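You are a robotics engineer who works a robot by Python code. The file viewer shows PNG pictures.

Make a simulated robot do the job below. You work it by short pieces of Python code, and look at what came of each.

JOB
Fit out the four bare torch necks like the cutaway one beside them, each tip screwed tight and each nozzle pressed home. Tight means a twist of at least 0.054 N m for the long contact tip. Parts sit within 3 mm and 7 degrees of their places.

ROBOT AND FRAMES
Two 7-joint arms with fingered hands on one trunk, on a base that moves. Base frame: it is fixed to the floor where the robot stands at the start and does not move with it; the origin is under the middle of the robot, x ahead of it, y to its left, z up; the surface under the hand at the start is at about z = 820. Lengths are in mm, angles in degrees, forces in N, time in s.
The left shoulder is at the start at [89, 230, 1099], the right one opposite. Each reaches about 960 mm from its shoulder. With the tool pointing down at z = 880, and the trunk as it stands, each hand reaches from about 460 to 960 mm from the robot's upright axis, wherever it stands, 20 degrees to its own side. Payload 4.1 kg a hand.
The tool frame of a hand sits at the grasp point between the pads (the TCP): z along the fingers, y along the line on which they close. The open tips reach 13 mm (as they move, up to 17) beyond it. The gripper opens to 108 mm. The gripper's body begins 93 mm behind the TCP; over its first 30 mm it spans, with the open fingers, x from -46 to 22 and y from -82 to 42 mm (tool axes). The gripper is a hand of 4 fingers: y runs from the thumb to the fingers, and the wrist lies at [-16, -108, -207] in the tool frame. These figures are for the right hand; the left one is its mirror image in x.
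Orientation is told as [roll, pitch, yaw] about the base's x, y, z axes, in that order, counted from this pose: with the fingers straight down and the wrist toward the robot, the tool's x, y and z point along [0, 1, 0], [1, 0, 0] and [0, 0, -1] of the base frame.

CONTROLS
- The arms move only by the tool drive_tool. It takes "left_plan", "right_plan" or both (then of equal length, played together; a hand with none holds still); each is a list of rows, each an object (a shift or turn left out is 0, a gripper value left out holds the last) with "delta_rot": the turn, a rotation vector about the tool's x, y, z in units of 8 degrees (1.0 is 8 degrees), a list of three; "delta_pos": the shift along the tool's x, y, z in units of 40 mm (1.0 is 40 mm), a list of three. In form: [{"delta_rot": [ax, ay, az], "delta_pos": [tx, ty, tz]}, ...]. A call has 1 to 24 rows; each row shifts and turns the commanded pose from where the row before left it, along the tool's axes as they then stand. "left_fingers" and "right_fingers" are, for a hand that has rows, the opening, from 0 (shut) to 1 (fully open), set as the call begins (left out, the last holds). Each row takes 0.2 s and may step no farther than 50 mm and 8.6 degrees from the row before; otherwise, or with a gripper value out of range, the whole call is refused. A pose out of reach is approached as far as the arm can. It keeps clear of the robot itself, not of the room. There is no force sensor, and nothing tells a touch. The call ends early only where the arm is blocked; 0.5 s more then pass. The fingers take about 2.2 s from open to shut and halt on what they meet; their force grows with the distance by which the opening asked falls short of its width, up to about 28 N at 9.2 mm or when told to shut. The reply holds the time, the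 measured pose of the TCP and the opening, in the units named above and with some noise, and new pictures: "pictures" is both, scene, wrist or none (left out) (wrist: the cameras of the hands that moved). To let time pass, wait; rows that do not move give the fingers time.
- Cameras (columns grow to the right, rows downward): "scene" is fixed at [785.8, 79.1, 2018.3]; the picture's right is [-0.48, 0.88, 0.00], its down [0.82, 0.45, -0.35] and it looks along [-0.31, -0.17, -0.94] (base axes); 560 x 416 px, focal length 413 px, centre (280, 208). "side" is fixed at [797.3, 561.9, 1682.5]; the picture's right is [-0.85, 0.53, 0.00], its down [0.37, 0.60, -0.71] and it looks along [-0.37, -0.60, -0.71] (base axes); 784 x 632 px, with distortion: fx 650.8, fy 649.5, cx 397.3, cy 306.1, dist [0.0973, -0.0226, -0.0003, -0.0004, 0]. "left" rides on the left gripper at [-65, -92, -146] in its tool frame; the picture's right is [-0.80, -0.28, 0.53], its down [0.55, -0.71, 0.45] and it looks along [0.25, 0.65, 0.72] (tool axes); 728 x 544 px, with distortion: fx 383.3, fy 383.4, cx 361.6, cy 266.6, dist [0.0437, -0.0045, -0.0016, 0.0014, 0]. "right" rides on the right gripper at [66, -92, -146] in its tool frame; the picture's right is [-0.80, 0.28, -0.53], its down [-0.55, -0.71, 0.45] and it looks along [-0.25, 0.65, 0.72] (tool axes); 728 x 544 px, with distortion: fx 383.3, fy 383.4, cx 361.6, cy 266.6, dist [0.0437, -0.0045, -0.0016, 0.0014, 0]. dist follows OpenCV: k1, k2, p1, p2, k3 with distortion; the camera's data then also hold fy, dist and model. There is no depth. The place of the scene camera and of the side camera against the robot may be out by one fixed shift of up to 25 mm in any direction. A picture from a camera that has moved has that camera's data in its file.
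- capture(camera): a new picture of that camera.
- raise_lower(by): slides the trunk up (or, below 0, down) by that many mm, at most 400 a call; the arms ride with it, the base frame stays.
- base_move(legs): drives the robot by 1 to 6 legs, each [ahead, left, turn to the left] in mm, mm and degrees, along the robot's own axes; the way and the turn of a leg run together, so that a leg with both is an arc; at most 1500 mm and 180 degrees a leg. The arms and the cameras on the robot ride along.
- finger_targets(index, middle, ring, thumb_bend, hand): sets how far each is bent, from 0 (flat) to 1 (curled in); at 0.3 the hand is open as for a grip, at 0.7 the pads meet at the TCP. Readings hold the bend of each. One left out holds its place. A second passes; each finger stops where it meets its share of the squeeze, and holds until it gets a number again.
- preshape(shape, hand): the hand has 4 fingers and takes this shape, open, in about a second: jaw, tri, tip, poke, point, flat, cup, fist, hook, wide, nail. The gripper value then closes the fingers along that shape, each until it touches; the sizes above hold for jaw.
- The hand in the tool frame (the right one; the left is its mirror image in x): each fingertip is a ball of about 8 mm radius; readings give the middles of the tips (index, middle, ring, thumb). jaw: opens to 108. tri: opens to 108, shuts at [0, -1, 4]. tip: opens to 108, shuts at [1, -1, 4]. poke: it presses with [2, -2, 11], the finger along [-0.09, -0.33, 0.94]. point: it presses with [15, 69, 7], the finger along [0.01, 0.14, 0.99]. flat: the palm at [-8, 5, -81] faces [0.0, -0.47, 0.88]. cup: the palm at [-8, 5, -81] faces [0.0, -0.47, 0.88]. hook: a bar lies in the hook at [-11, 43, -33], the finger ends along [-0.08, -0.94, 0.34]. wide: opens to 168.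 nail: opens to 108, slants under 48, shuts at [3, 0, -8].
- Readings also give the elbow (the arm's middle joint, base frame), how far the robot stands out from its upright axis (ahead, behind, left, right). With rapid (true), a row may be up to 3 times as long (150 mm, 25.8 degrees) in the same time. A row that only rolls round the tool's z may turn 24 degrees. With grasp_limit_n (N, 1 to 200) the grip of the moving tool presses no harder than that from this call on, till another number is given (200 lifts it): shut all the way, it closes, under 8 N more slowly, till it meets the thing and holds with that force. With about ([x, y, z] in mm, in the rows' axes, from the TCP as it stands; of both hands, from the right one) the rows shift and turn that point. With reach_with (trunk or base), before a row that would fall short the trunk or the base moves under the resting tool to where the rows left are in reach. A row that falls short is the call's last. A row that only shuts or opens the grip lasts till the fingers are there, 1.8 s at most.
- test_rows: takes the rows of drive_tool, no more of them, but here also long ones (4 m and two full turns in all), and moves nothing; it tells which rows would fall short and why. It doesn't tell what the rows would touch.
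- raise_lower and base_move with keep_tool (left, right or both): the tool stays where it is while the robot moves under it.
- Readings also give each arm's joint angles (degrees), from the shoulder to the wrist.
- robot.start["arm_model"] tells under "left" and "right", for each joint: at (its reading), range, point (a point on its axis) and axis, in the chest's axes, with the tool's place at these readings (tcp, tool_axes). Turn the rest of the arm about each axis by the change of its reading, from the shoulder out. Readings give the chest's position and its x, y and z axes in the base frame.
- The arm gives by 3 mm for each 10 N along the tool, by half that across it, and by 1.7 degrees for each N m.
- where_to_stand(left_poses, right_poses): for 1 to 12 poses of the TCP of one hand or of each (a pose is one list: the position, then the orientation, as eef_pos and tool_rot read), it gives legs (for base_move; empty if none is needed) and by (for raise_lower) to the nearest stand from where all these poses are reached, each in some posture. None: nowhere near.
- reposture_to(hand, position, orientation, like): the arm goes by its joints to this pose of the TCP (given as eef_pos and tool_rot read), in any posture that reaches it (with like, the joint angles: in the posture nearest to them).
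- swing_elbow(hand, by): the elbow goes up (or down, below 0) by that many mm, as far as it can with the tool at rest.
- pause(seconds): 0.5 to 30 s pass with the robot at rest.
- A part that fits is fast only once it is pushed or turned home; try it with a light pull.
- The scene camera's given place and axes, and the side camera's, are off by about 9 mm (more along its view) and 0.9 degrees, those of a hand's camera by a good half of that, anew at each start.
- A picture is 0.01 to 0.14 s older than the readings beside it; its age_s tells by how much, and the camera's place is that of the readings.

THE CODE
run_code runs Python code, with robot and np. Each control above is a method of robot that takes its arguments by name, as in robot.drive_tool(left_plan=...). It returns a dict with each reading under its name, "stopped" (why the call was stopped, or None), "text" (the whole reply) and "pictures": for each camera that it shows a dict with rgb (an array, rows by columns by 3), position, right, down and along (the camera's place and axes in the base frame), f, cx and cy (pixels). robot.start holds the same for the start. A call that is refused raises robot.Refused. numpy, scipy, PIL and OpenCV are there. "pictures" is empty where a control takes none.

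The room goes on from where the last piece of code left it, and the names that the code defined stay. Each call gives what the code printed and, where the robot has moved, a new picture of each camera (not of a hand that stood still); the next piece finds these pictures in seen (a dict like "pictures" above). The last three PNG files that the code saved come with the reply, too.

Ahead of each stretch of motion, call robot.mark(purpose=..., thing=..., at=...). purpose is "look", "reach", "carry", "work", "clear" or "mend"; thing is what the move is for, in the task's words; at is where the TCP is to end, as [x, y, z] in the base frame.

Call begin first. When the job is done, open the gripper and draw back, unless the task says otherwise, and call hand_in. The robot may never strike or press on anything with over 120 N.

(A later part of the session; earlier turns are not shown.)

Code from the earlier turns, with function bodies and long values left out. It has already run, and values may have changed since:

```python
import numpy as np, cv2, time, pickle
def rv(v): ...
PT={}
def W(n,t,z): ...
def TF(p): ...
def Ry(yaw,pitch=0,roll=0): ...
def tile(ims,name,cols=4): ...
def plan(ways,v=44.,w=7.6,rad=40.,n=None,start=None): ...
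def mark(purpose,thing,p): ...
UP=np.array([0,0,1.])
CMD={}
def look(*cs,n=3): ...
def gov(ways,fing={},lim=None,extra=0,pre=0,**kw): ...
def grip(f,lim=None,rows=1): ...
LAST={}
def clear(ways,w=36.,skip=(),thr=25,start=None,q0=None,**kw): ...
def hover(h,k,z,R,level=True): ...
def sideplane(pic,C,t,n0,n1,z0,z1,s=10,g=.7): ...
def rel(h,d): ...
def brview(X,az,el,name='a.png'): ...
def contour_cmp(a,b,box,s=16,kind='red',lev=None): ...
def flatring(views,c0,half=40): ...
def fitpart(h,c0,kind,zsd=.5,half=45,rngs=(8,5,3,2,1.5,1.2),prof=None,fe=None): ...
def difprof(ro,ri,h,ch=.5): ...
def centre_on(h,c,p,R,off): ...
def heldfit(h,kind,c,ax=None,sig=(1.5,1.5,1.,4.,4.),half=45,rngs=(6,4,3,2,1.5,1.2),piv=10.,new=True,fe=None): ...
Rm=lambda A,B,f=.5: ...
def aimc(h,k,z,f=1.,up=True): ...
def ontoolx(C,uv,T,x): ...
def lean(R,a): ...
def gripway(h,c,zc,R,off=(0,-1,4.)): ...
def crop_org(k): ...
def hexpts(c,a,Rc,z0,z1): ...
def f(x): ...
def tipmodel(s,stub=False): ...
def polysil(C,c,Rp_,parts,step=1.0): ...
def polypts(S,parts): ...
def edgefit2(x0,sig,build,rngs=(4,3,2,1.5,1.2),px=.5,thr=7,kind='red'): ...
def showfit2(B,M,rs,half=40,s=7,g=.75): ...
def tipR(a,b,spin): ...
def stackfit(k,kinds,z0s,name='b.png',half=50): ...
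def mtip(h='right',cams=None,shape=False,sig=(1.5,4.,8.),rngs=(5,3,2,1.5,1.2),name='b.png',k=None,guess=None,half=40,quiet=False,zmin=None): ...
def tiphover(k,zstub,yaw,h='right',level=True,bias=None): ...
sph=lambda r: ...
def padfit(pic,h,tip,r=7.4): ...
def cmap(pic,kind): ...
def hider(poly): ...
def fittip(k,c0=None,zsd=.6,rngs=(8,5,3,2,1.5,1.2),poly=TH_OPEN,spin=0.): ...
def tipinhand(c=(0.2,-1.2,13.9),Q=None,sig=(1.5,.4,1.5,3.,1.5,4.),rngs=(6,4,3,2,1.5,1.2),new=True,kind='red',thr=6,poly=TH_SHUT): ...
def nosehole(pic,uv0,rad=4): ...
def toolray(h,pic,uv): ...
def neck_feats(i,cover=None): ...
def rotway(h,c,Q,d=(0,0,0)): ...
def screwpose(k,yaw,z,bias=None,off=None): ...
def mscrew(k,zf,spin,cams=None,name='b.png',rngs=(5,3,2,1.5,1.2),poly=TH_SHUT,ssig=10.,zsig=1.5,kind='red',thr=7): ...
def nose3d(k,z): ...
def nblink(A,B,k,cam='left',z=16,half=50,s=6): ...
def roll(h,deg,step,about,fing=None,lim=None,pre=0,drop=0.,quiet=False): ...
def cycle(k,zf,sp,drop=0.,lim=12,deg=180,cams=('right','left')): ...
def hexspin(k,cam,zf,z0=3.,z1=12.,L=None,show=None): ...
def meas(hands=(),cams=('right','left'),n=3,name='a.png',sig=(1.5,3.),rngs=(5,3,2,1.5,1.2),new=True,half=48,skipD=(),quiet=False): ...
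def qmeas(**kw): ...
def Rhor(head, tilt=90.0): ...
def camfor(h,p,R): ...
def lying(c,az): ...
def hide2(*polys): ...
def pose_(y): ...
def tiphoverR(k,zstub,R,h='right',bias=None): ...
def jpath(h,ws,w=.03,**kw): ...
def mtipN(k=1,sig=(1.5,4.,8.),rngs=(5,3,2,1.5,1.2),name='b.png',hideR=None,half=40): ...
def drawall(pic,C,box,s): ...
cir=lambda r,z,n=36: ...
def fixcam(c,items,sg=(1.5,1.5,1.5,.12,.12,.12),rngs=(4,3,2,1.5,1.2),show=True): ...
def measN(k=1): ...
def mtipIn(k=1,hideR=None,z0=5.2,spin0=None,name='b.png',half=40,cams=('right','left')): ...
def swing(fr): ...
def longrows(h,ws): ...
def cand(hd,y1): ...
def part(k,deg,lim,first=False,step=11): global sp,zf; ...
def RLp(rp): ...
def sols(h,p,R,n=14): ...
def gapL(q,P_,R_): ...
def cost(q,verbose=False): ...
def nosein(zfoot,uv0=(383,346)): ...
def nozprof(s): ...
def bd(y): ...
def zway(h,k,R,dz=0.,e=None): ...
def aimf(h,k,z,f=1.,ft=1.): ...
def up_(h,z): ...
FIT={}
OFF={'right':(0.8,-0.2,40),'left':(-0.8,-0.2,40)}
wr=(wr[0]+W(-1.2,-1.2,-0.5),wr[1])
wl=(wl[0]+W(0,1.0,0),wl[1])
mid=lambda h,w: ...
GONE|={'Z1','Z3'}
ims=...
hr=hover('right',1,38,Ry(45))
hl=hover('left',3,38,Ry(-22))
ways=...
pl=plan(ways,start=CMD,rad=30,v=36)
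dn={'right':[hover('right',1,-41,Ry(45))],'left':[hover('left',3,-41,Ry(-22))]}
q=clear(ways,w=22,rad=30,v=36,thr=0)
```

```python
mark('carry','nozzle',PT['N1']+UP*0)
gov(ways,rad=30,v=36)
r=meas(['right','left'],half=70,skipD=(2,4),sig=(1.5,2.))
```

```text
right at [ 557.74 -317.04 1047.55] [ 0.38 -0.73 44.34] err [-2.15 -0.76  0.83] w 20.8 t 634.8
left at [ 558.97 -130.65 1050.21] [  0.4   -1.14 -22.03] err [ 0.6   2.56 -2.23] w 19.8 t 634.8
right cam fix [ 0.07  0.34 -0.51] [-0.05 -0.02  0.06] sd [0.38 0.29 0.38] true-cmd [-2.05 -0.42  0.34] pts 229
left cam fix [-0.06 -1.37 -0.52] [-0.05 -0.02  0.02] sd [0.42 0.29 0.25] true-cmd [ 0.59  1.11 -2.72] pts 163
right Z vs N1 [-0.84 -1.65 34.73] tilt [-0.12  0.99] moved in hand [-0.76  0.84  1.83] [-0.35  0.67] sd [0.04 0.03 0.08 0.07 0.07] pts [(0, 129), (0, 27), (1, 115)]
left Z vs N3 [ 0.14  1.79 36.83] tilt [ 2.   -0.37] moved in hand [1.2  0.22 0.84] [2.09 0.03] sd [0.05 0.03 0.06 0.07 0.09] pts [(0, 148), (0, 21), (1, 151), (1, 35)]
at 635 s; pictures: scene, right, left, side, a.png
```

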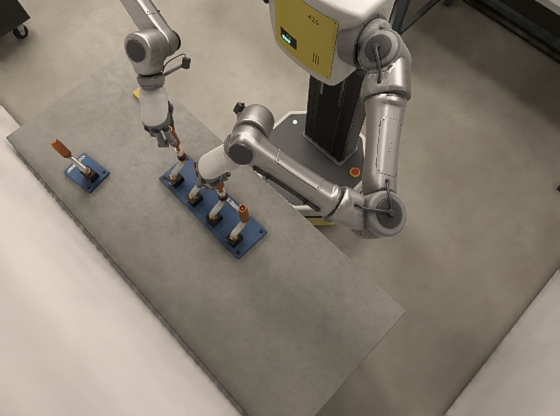

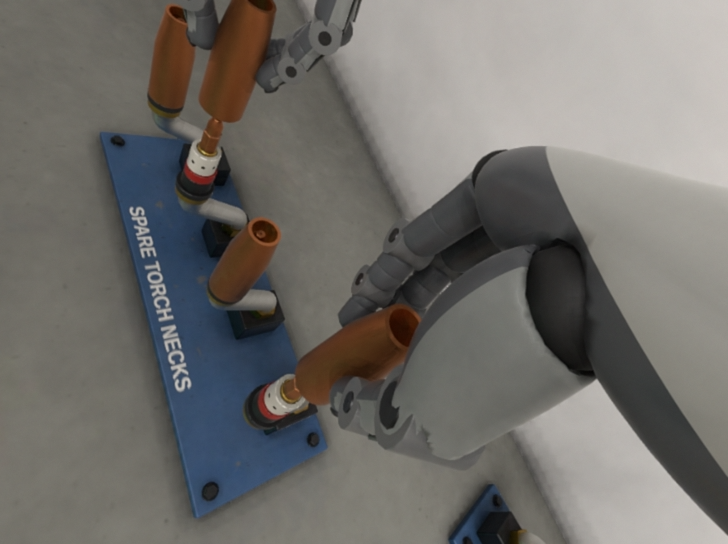

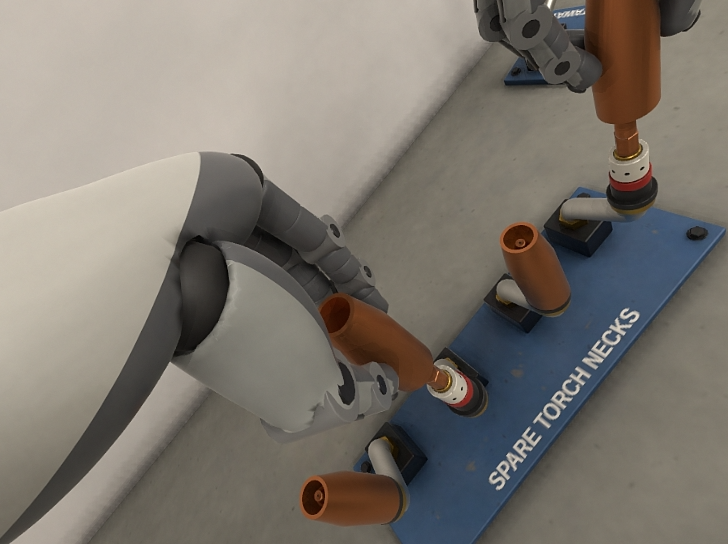

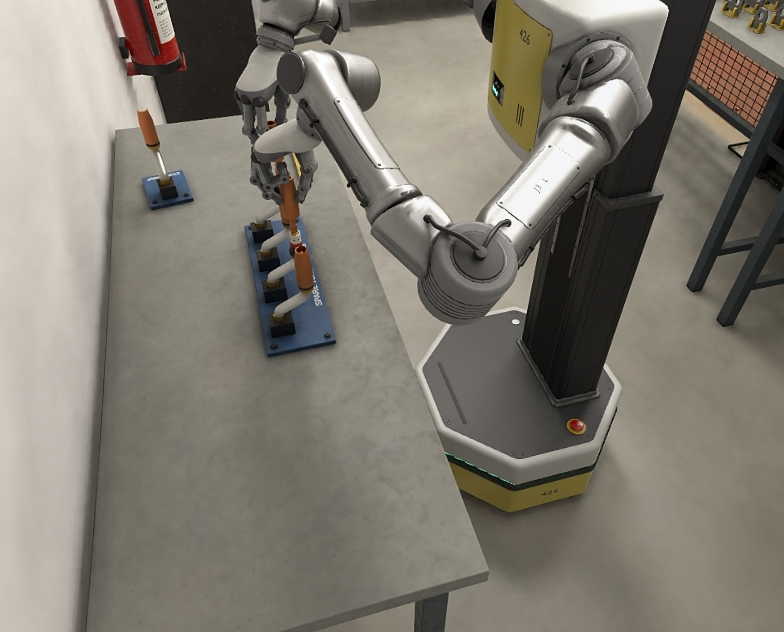

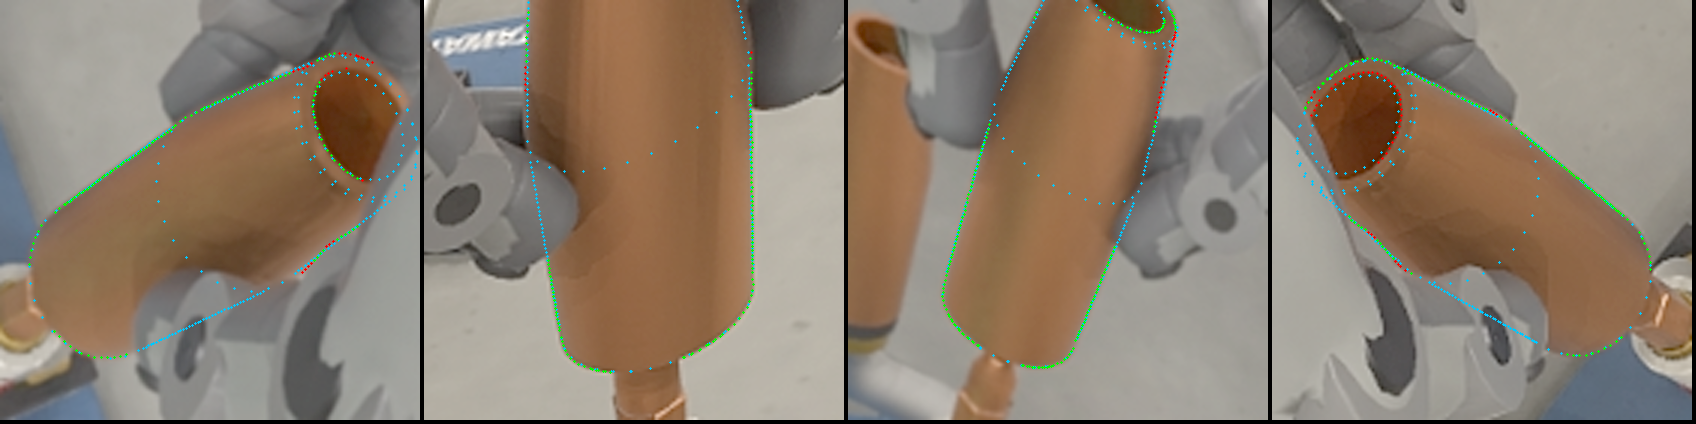

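```python
SB={'right':np.array([-0.9,1.3,0.7]),'left':np.array([2.0,-1.0,-1.6])}
def aims(h,k,z,g=1.):
    p,R=aimf(h,k,z,1.,1.); e=TF(LAST['TT'][h][0]-CMD[h][0])
    return (p+W(*(g*(e-SB[h]))),R)
wr=aims('right',1,3,.8); wl=aims('left',3,3,.8)
print(TF(wr[0]-CMD['right'][0]),TF(wl[0]-CMD['left'][0]))
gov({'right':[(wr[0]+UP*22,wr[1]),wr],'left':[(wl[0]+UP*24,wl[1]),wl]},v=10,rad=5)
r=meas(['right','left'],half=70,skipD=(2,4),sig=(1.,1.))
```

```text
[ -0.8    0.19 -31.98] [ -1.     1.37 -34.82]
right at [ 557.36 -315.96 1016.55] [-0.45 -1.55 44.42] err [-1.73  0.12  1.8 ] w 20.9 t 637.1
left at [ 558.82 -131.95 1015.31] [ -1.64  -1.38 -21.95] err [ 1.44 -0.11 -2.31] w 19.9 t 637.1
right cam fix [-0.12  0.06 -0.87] [-0.01  0.05  0.05] sd [0.38 0.3  0.4 ] true-cmd [-2.    0.25  0.82] pts 167
left cam fix [ 0.07 -0.48 -0.25] [-0.07 -0.   -0.03] sd [0.41 0.4  0.25] true-cmd [ 1.53 -0.84 -2.58] pts 107
right Z vs N1 [-0.69 -0.86  2.91] tilt [-0.15 -0.01] moved in hand [-0.12  0.01  0.28] [-0.05  0.09] sd [0.03 0.03 0.07 0.07 0.07] pts [(0, 117), (0, 27), (1, 132)]
left Z vs N3 [-0.15 -0.23  1.99] tilt [ 0.15 -0.37] moved in hand [0.11 0.16 0.26] [ 0.15 -0.57] sd [0.04 0.03 0.05 0.06 0.06] pts [(0, 182), (0, 27), (1, 137), (1, 29)]
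at 637 s; pictures: scene, right, left, side, a.png
```

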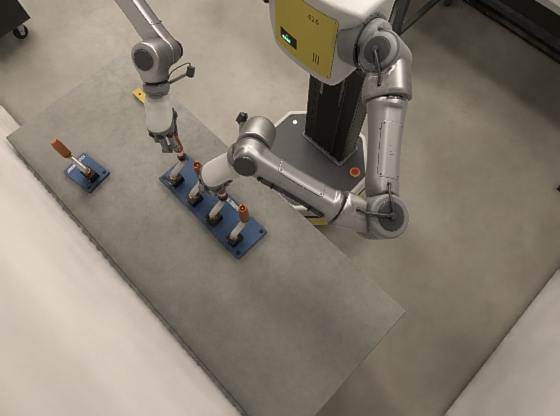

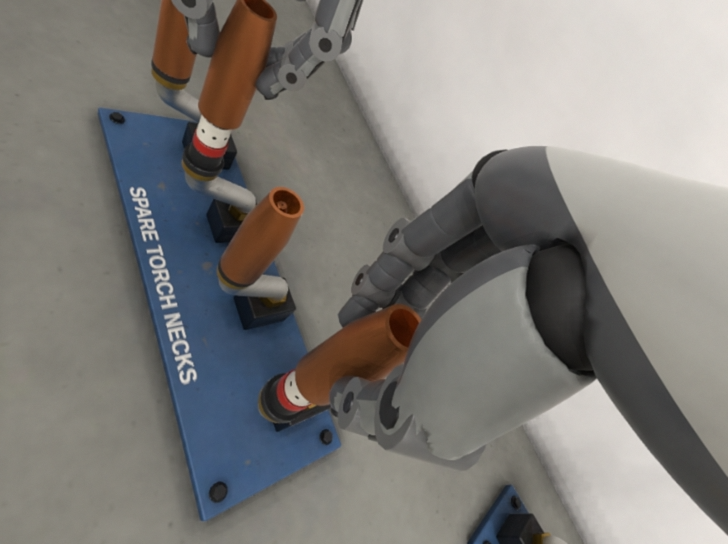

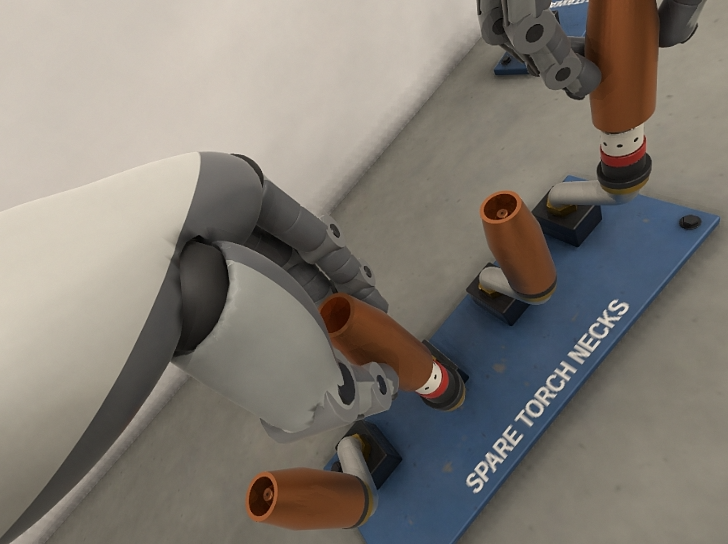

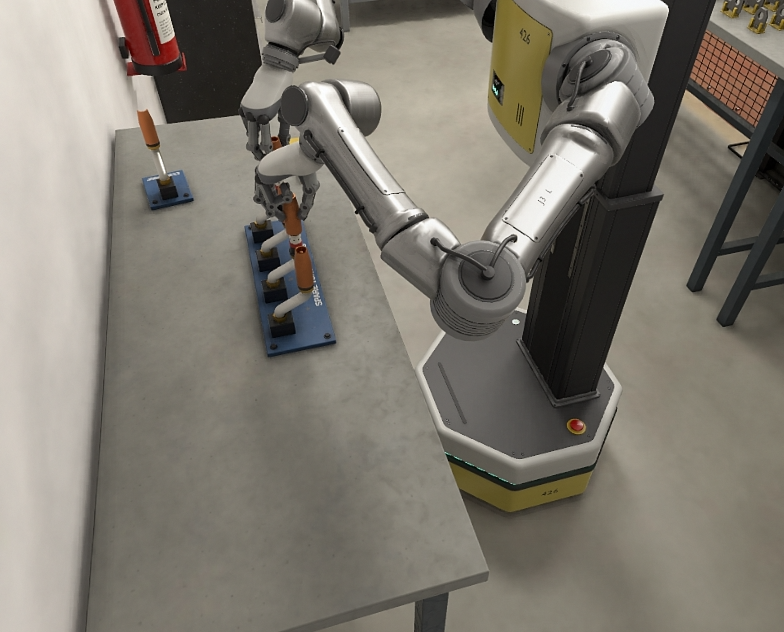

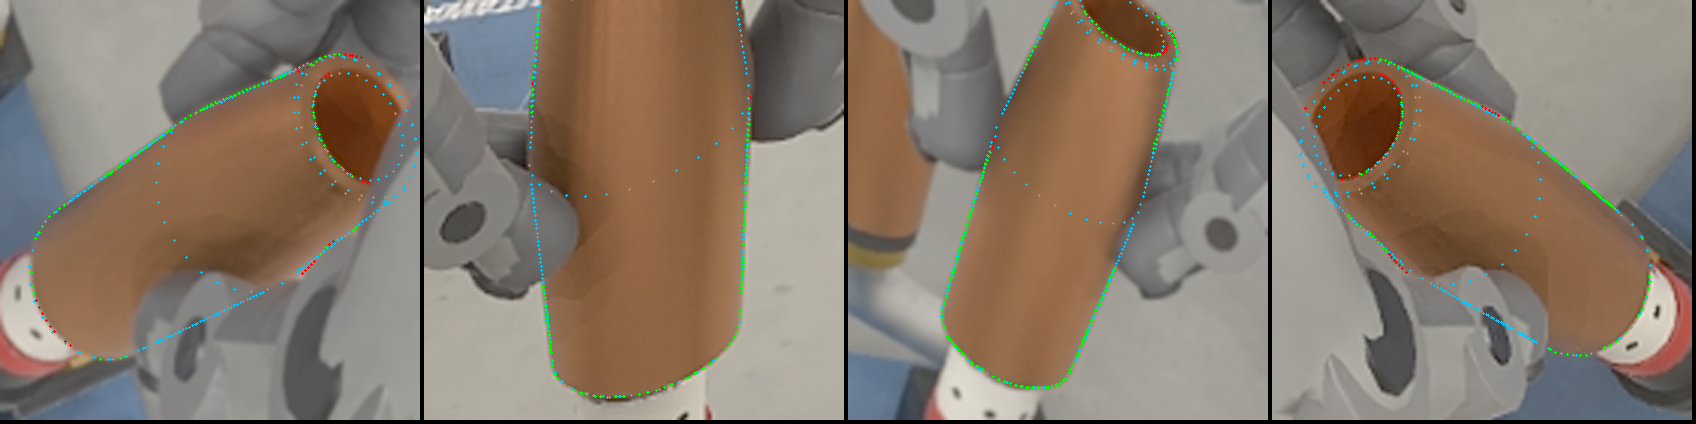

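```python
gov({'right':[rel('right',(0.4,0.1,-3)),rel('right',(0.4,0.1,-21))],'left':[rel('left',(0,-0.1,-3)),rel('left',(0,-0.1,-20))]},v=6,rad=1)
r=meas(['right','left'],half=70,skipD=(1,2,3,4),sig=(1.,1.))
```

```text
right at [ 555.56 -315.7   995.37] [-0.46 -1.55 44.42] err [-3.93  0.28  1.62] w 20.8 t 638.6
left at [ 558.07 -130.94  995.68] [ -1.7   -1.38 -22.06] err [ 0.69  0.99 -1.94] w 19.9 t 638.6
right cam fix [ 0.55  0.49 -0.76] [-0.02 -0.01  0.04] sd [0.38 0.29 0.39] true-cmd [-3.36  0.8   0.87] pts 167
left cam fix [ 0.72 -1.2  -0.43] [-0.11 -0.04  0.02] sd [0.42 0.38 0.25] true-cmd [ 1.5  -0.44 -2.33] pts 110
right Z vs N1 [ -2.03  -0.22 -17.06] tilt [-0.03 -0.01] moved in hand [ 0.29 -0.29 -0.99] [0.13 0.08] sd [0.03 0.03 0.11 0.08 0.09] pts [(0, 138), (0, 33), (1, 93)]
left Z vs N3 [ -0.2    0.23 -17.55] tilt [ 0.42 -0.38] moved in hand [ 0.2  -0.11 -0.21] [0.37 0.  ] sd [0.05 0.04 0.08 0.12 0.1 ] pts [(0, 132), (0, 25), (1, 110), (1, 31)]
at 639 s; pictures: scene, right, left, side, a.png
```

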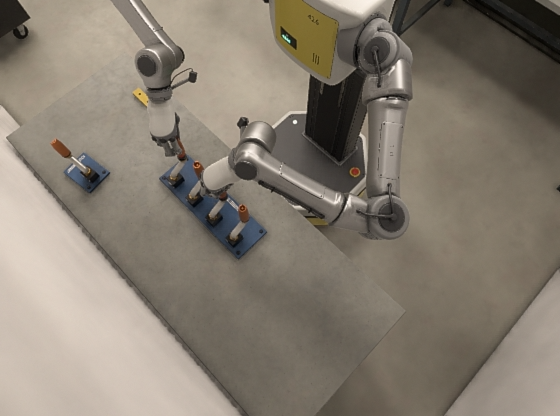

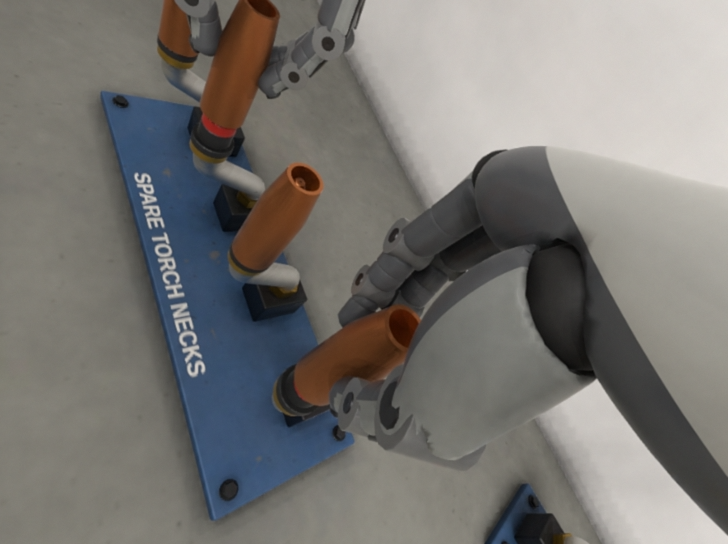

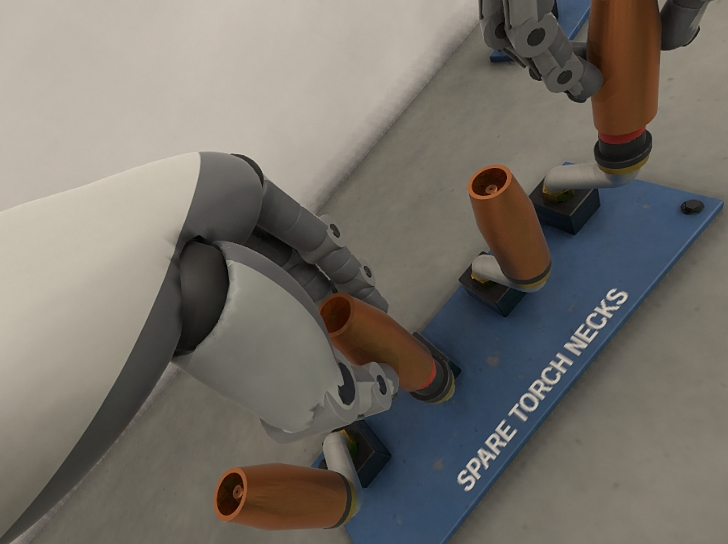

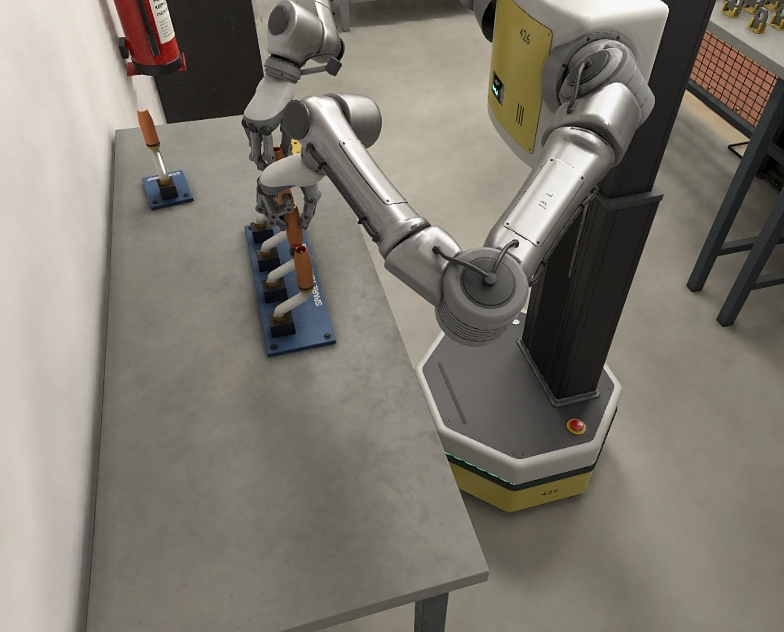

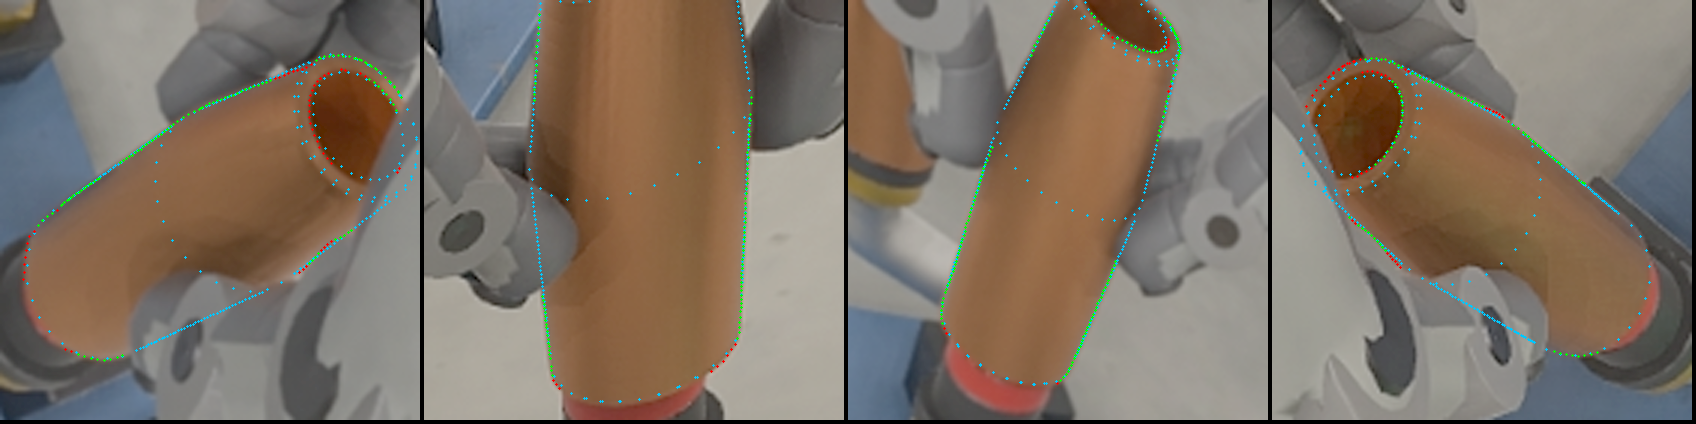

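```python
gov({'right':[rel('right',(1.6,-0.3,-1.5)),rel('right',(1.6,-0.3,-8))],'left':[rel('left',(0,-0.5,-1.5)),rel('left',(0,-0.5,-7.5))]},fing={'right':0,'left':0},lim=18,v=3,rad=1)
r=meas(['right','left'],half=70,skipD=(1,2,3,4),sig=(1.,1.))
```

```text
right at [ 558.08 -314.87  987.83] [-0.46 -1.53 44.39] err [-3.01  1.41  2.08] w 19.4 t 639.9
left at [ 557.96 -131.31  988.27] [ -1.62  -1.4  -21.87] err [ 0.59  1.12 -1.85] w 18.4 t 639.9
right cam fix [ 0.04 -0.08 -0.65] [-0.02  0.01  0.04] sd [0.38 0.28 0.4 ] true-cmd [-3.06  1.39  1.4 ] pts 165
left cam fix [ 0.33 -0.74 -0.13] [-0.09 -0.02 -0.11] sd [0.4  0.36 0.24] true-cmd [ 1.02 -0.06 -1.96] pts 113
right Z vs N1 [  0.03   0.24 -25.52] tilt [-0.31  0.18] moved in hand [0.   0.24 0.99] [-0.26  0.15] sd [0.03 0.03 0.07 0.06 0.06] pts [(0, 124), (0, 25), (1, 133)]
left Z vs N3 [ -0.14  -0.31 -24.49] tilt [ 0.2  -1.04] moved in hand [-0.25  0.66 -0.18] [-0.31 -0.63] sd [0.05 0.03 0.07 0.09 0.08] pts [(0, 137), (0, 26), (1, 125), (1, 30)]
at 640 s; pictures: scene, right, left, side, a.png
```

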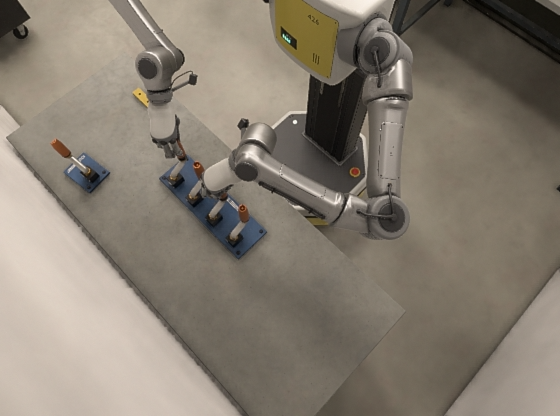

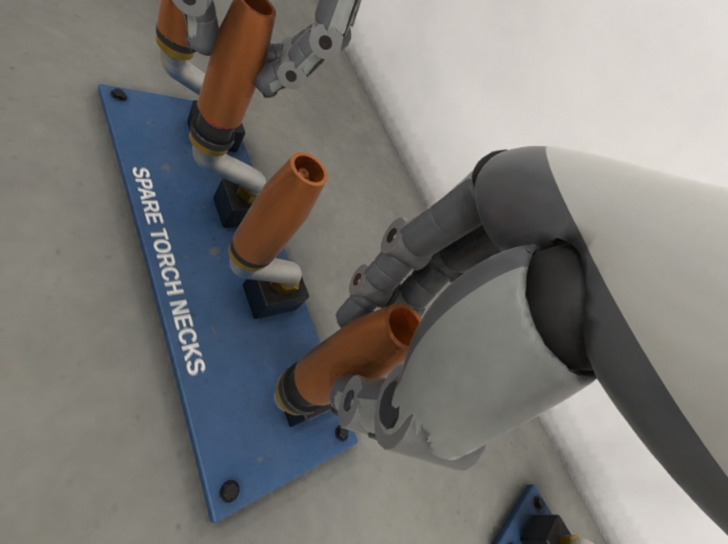

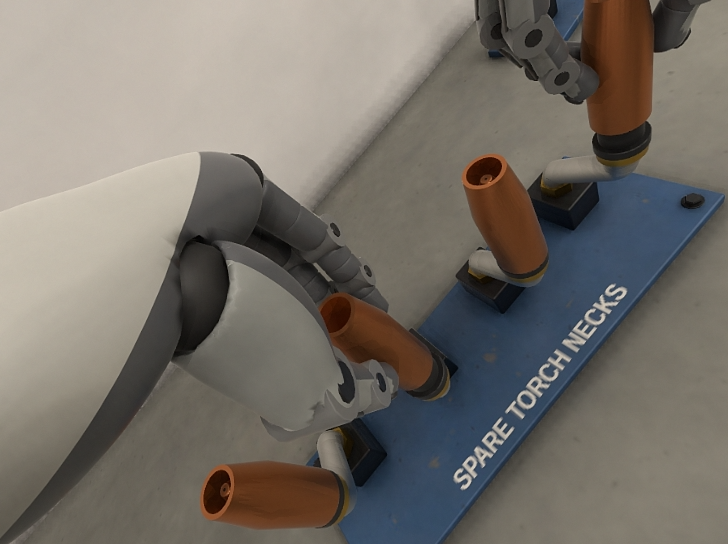

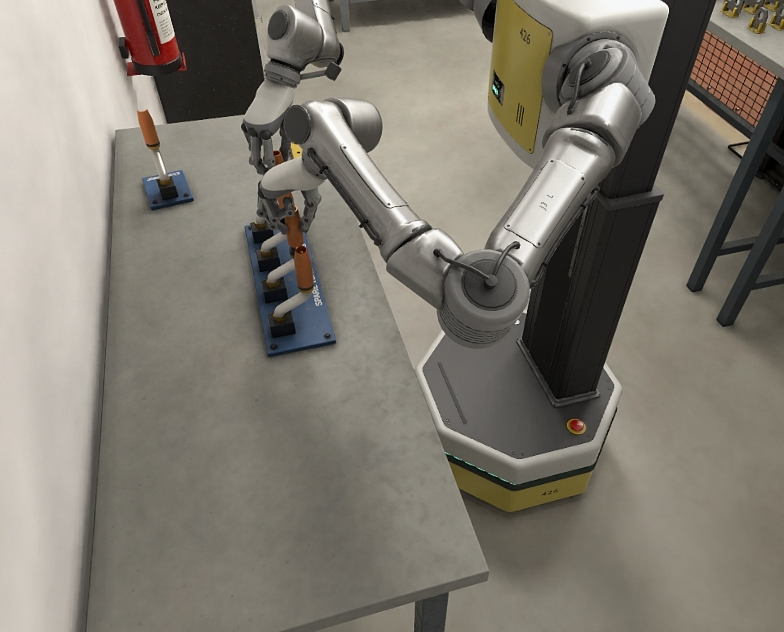

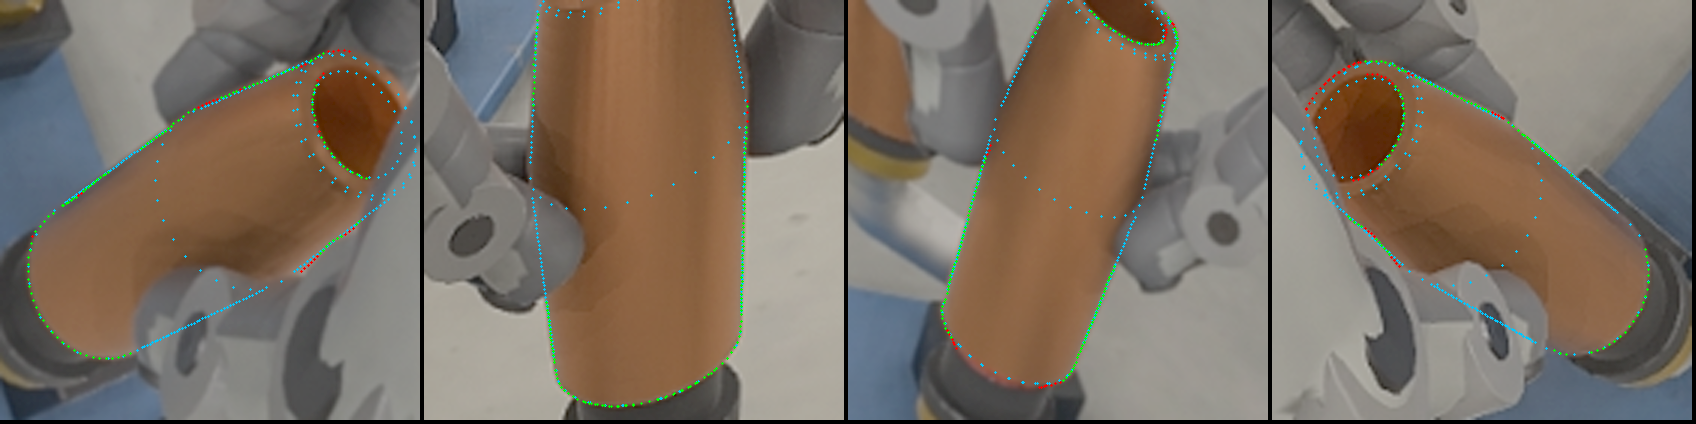

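```python
mark('work','nozzle',PT['N1']+UP*0)
gov({'right':[rel('right',(0,-0.7,-3)),rel('right',(0,-1.2,-12))],'left':[rel('left',(0.1,-0.2,-4)),rel('left',(0.1,-0.6,-13))]},v=3,rad=1)
r=meas(['right','left'],half=70,skipD=(1,2,3,4),sig=(1.,1.))
```

```text
right at [ 557.36 -316.41  978.79] [-0.55 -1.6  44.36] err [-3.73  1.07  5.04] w 19.6 t 641.8
left at [ 558.22 -132.47  980.68] [ -1.54  -1.7  -21.94] err [0.75 0.57 3.56] w 18.9 t 641.8
right cam fix [0.32 0.27 0.01] [ 0.08 -0.02  0.13] sd [0.37 0.27 0.38] true-cmd [-3.41  1.79  5.11] pts 158
left cam fix [ 0.21 -0.35 -1.05] [-0.1   0.02 -0.05] sd [0.39 0.35 0.24] true-cmd [ 0.93 -0.14  2.43] pts 114
right Z vs N1 [  0.07  -0.72 -33.34] tilt [-0.49 -0.21] moved in hand [-0.37  0.06 -0.46] [-0.27 -0.25] sd [0.03 0.03 0.07 0.07 0.07] pts [(0, 115), (0, 25), (1, 132)]
left Z vs N3 [ -0.22  -1.21 -32.62] tilt [-0.04 -0.82] moved in hand [-0.3  -0.19 -0.47] [-0.18  0.49] sd [0.05 0.04 0.06 0.09 0.09] pts [(0, 173), (0, 25), (1, 131), (1, 31)]
at 642 s; pictures: scene, right, left, side, a.png
```

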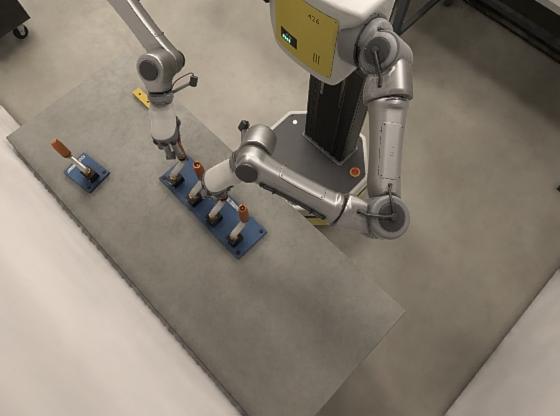

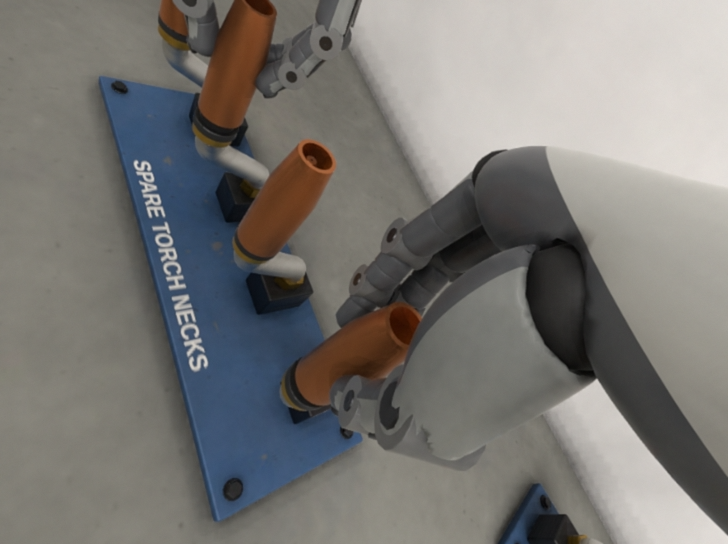

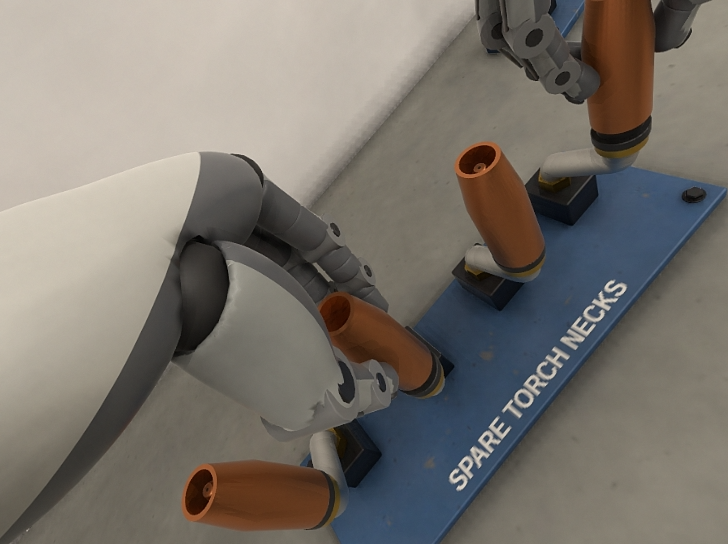

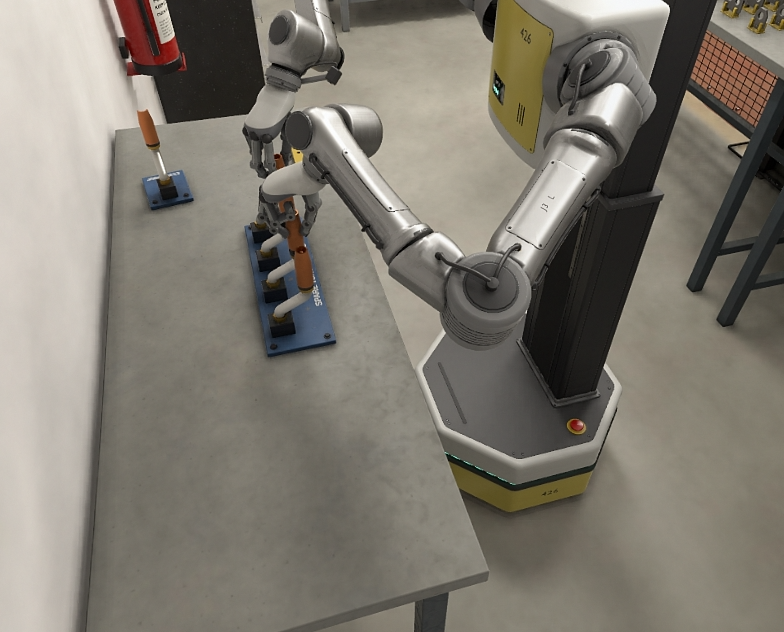

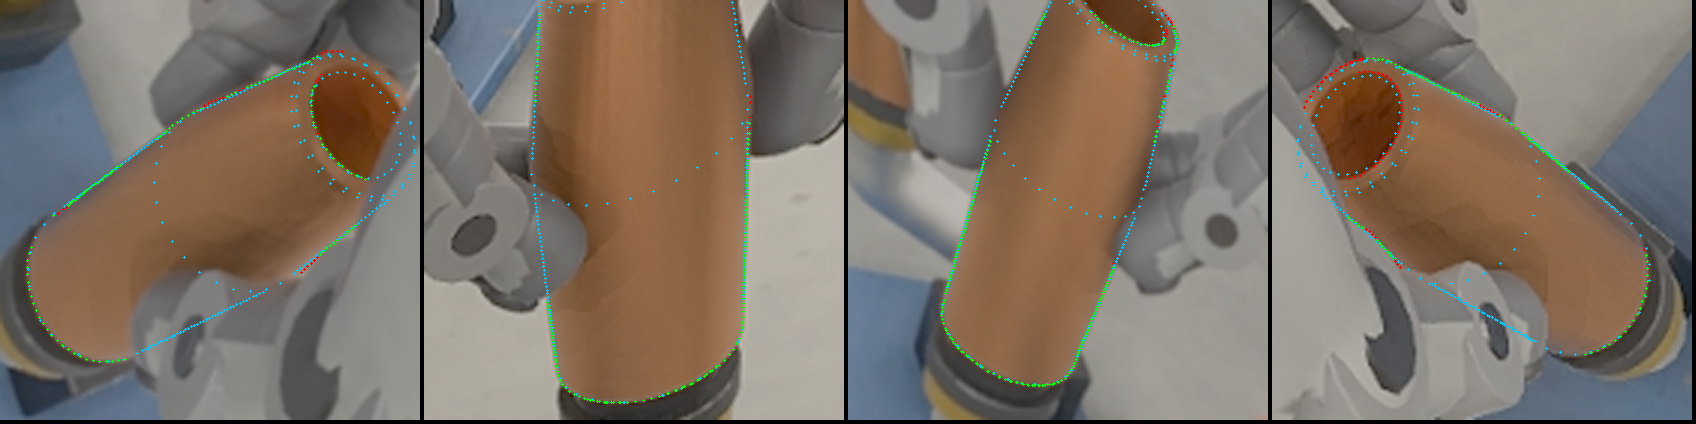

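```python
gov({'right':[rel('right',(0.1,-0.2,-9.5))],'left':[rel('left',(0.3,0,-10))]},v=2.5,rad=1)
r=meas(['right','left'],half=70,skipD=(1,2,3,4),sig=(1.,1.))
```

```text
right at [ 558.23 -316.38  971.23] [-0.45 -1.78 44.39] err [-2.96  1.3   6.99] w 20.1 t 643.6
left at [ 557.44 -132.39  970.81] [ -1.62  -1.81 -21.92] err [-0.34  0.65  3.69] w 19.3 t 643.6
right cam fix [-0.26  0.37 -0.77] [-0.03  0.04  0.11] sd [0.36 0.27 0.38] true-cmd [-3.36  1.83  6.14] pts 162
left cam fix [ 1.34 -0.48 -0.11] [-0.07 -0.08 -0.05] sd [0.38 0.33 0.24] true-cmd [ 1.22 -0.11  3.72] pts 115
right Z vs N1 [  0.03  -0.9  -40.88] tilt [-0.42 -0.01] moved in hand [ 0.07 -0.16 -0.95] [-0.02  0.21] sd [0.03 0.04 0.07 0.08 0.07] pts [(0, 111), (0, 21), (1, 128)]
left Z vs N3 [ -0.43  -0.51 -38.68] tilt [2.64 0.39] moved in hand [ 0.25 -1.04 -2.71] [2.75 1.38] sd [0.05 0.04 0.06 0.09 0.09] pts [(0, 183), (0, 25), (1, 133), (1, 16)]
at 644 s; pictures: scene, right, left, side, a.png
```

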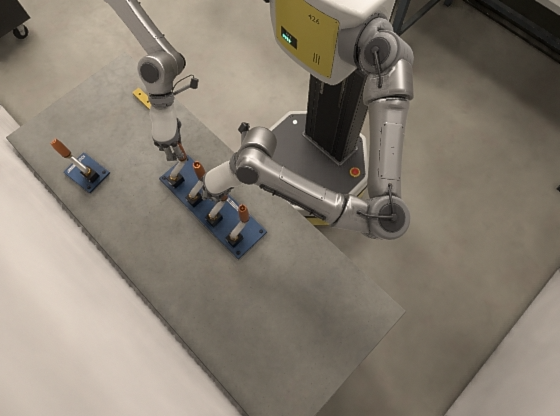

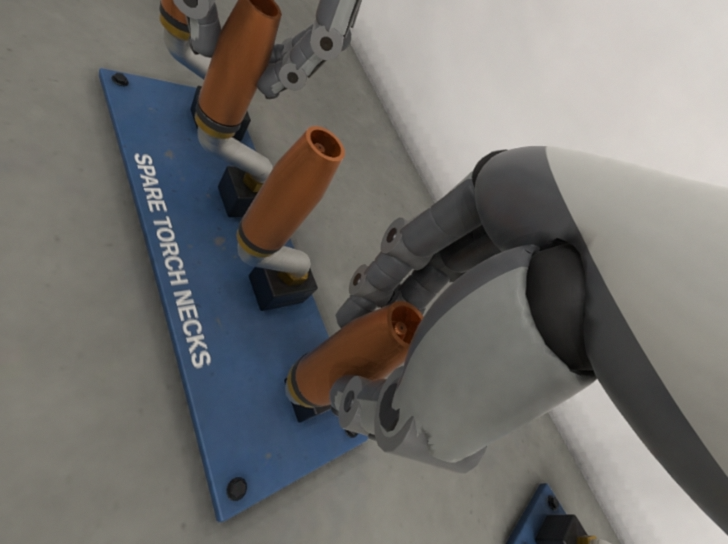

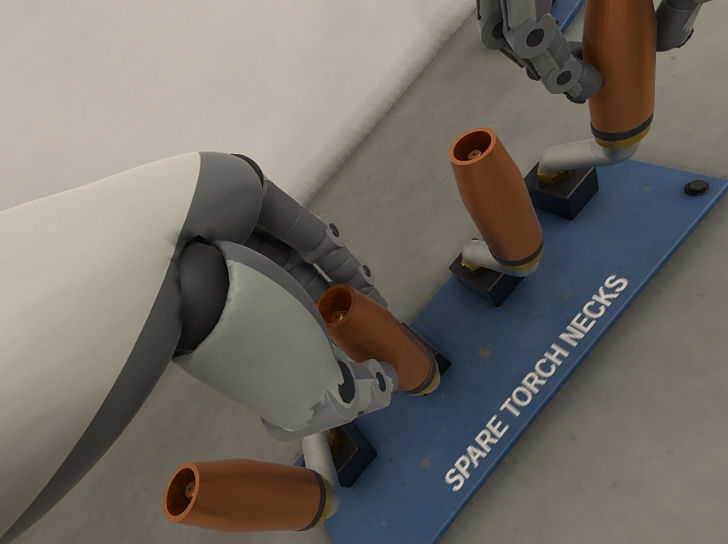

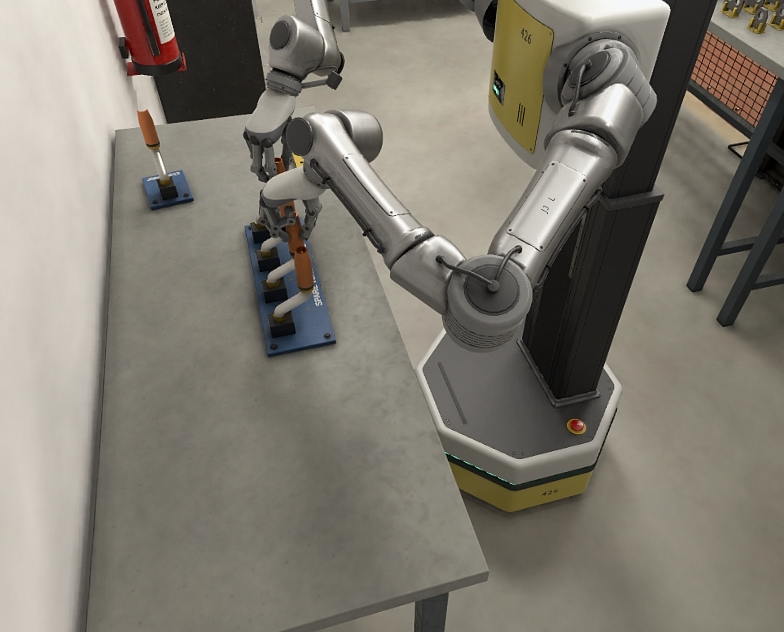

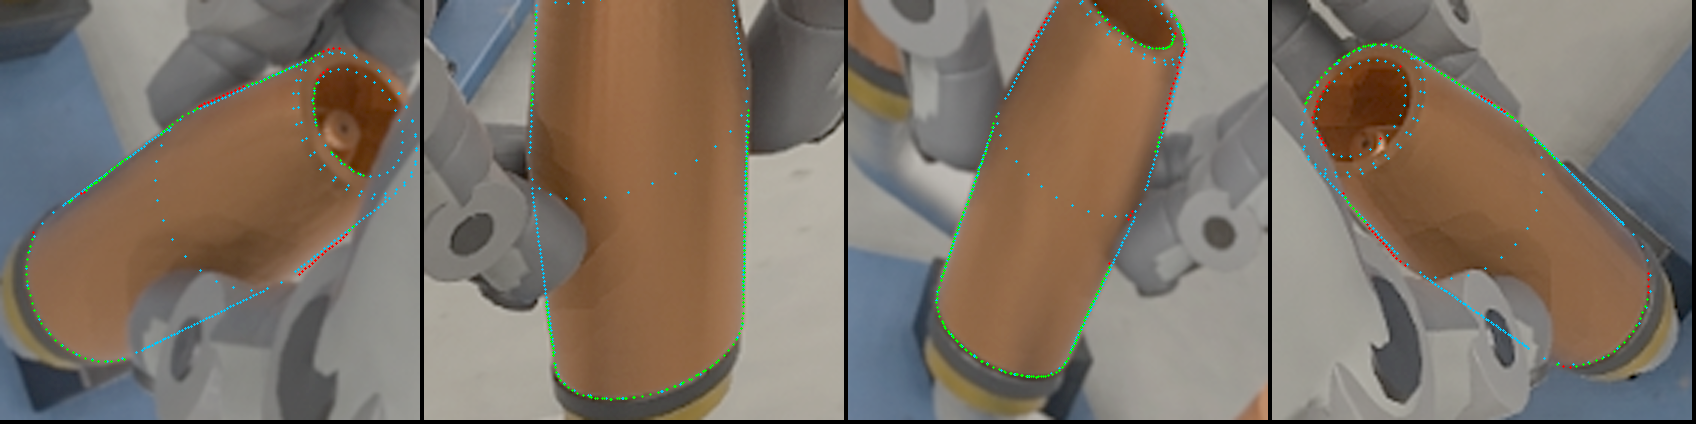

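```python
gov({'right':[rel('right',(0,0,-3))],'left':[rel('left',(0,1.4,-1.5)),rel('left',(0,1.5,-4.5))]},v=2,rad=1)
r=meas(['right','left'],half=70,skipD=(1,2,3,4),sig=(1.,1.))
```

```text
right at [ 557.8  -316.22  970.4 ] [-0.42 -1.81 44.39] err [-3.4   1.46  9.15] w 19.7 t 644.9
left at [ 558.34 -130.47  967.81] [ -1.72  -2.11 -21.85] err [0.57 1.06 5.19] w 19.2 t 644.9
right cam fix [ 0.22  0.18 -0.98] [-0.02  0.01  0.1 ] sd [0.35 0.28 0.37] true-cmd [-3.24  1.75  8.13] pts 162
left cam fix [ 0.58 -0.68 -0.17] [-0.03 -0.03 -0.08] sd [0.37 0.31 0.24] true-cmd [1.26 0.14 5.08] pts 124
right Z vs N1 [ -0.03  -0.87 -41.35] tilt [0.05 0.22] moved in hand [ 0.19 -0.08 -0.54] [0.42 0.25] sd [0.04 0.04 0.07 0.08 0.07] pts [(0, 114), (0, 22), (1, 129)]
left Z vs N3 [ -0.39  -0.92 -40.67] tilt [-0.3   0.81] moved in hand [-1.98  0.69 -1.06] [-2.77  0.61] sd [0.05 0.03 0.06 0.09 0.09] pts [(0, 168), (0, 20), (1, 135), (1, 18)]
at 645 s; pictures: scene, left, side, a.png
```

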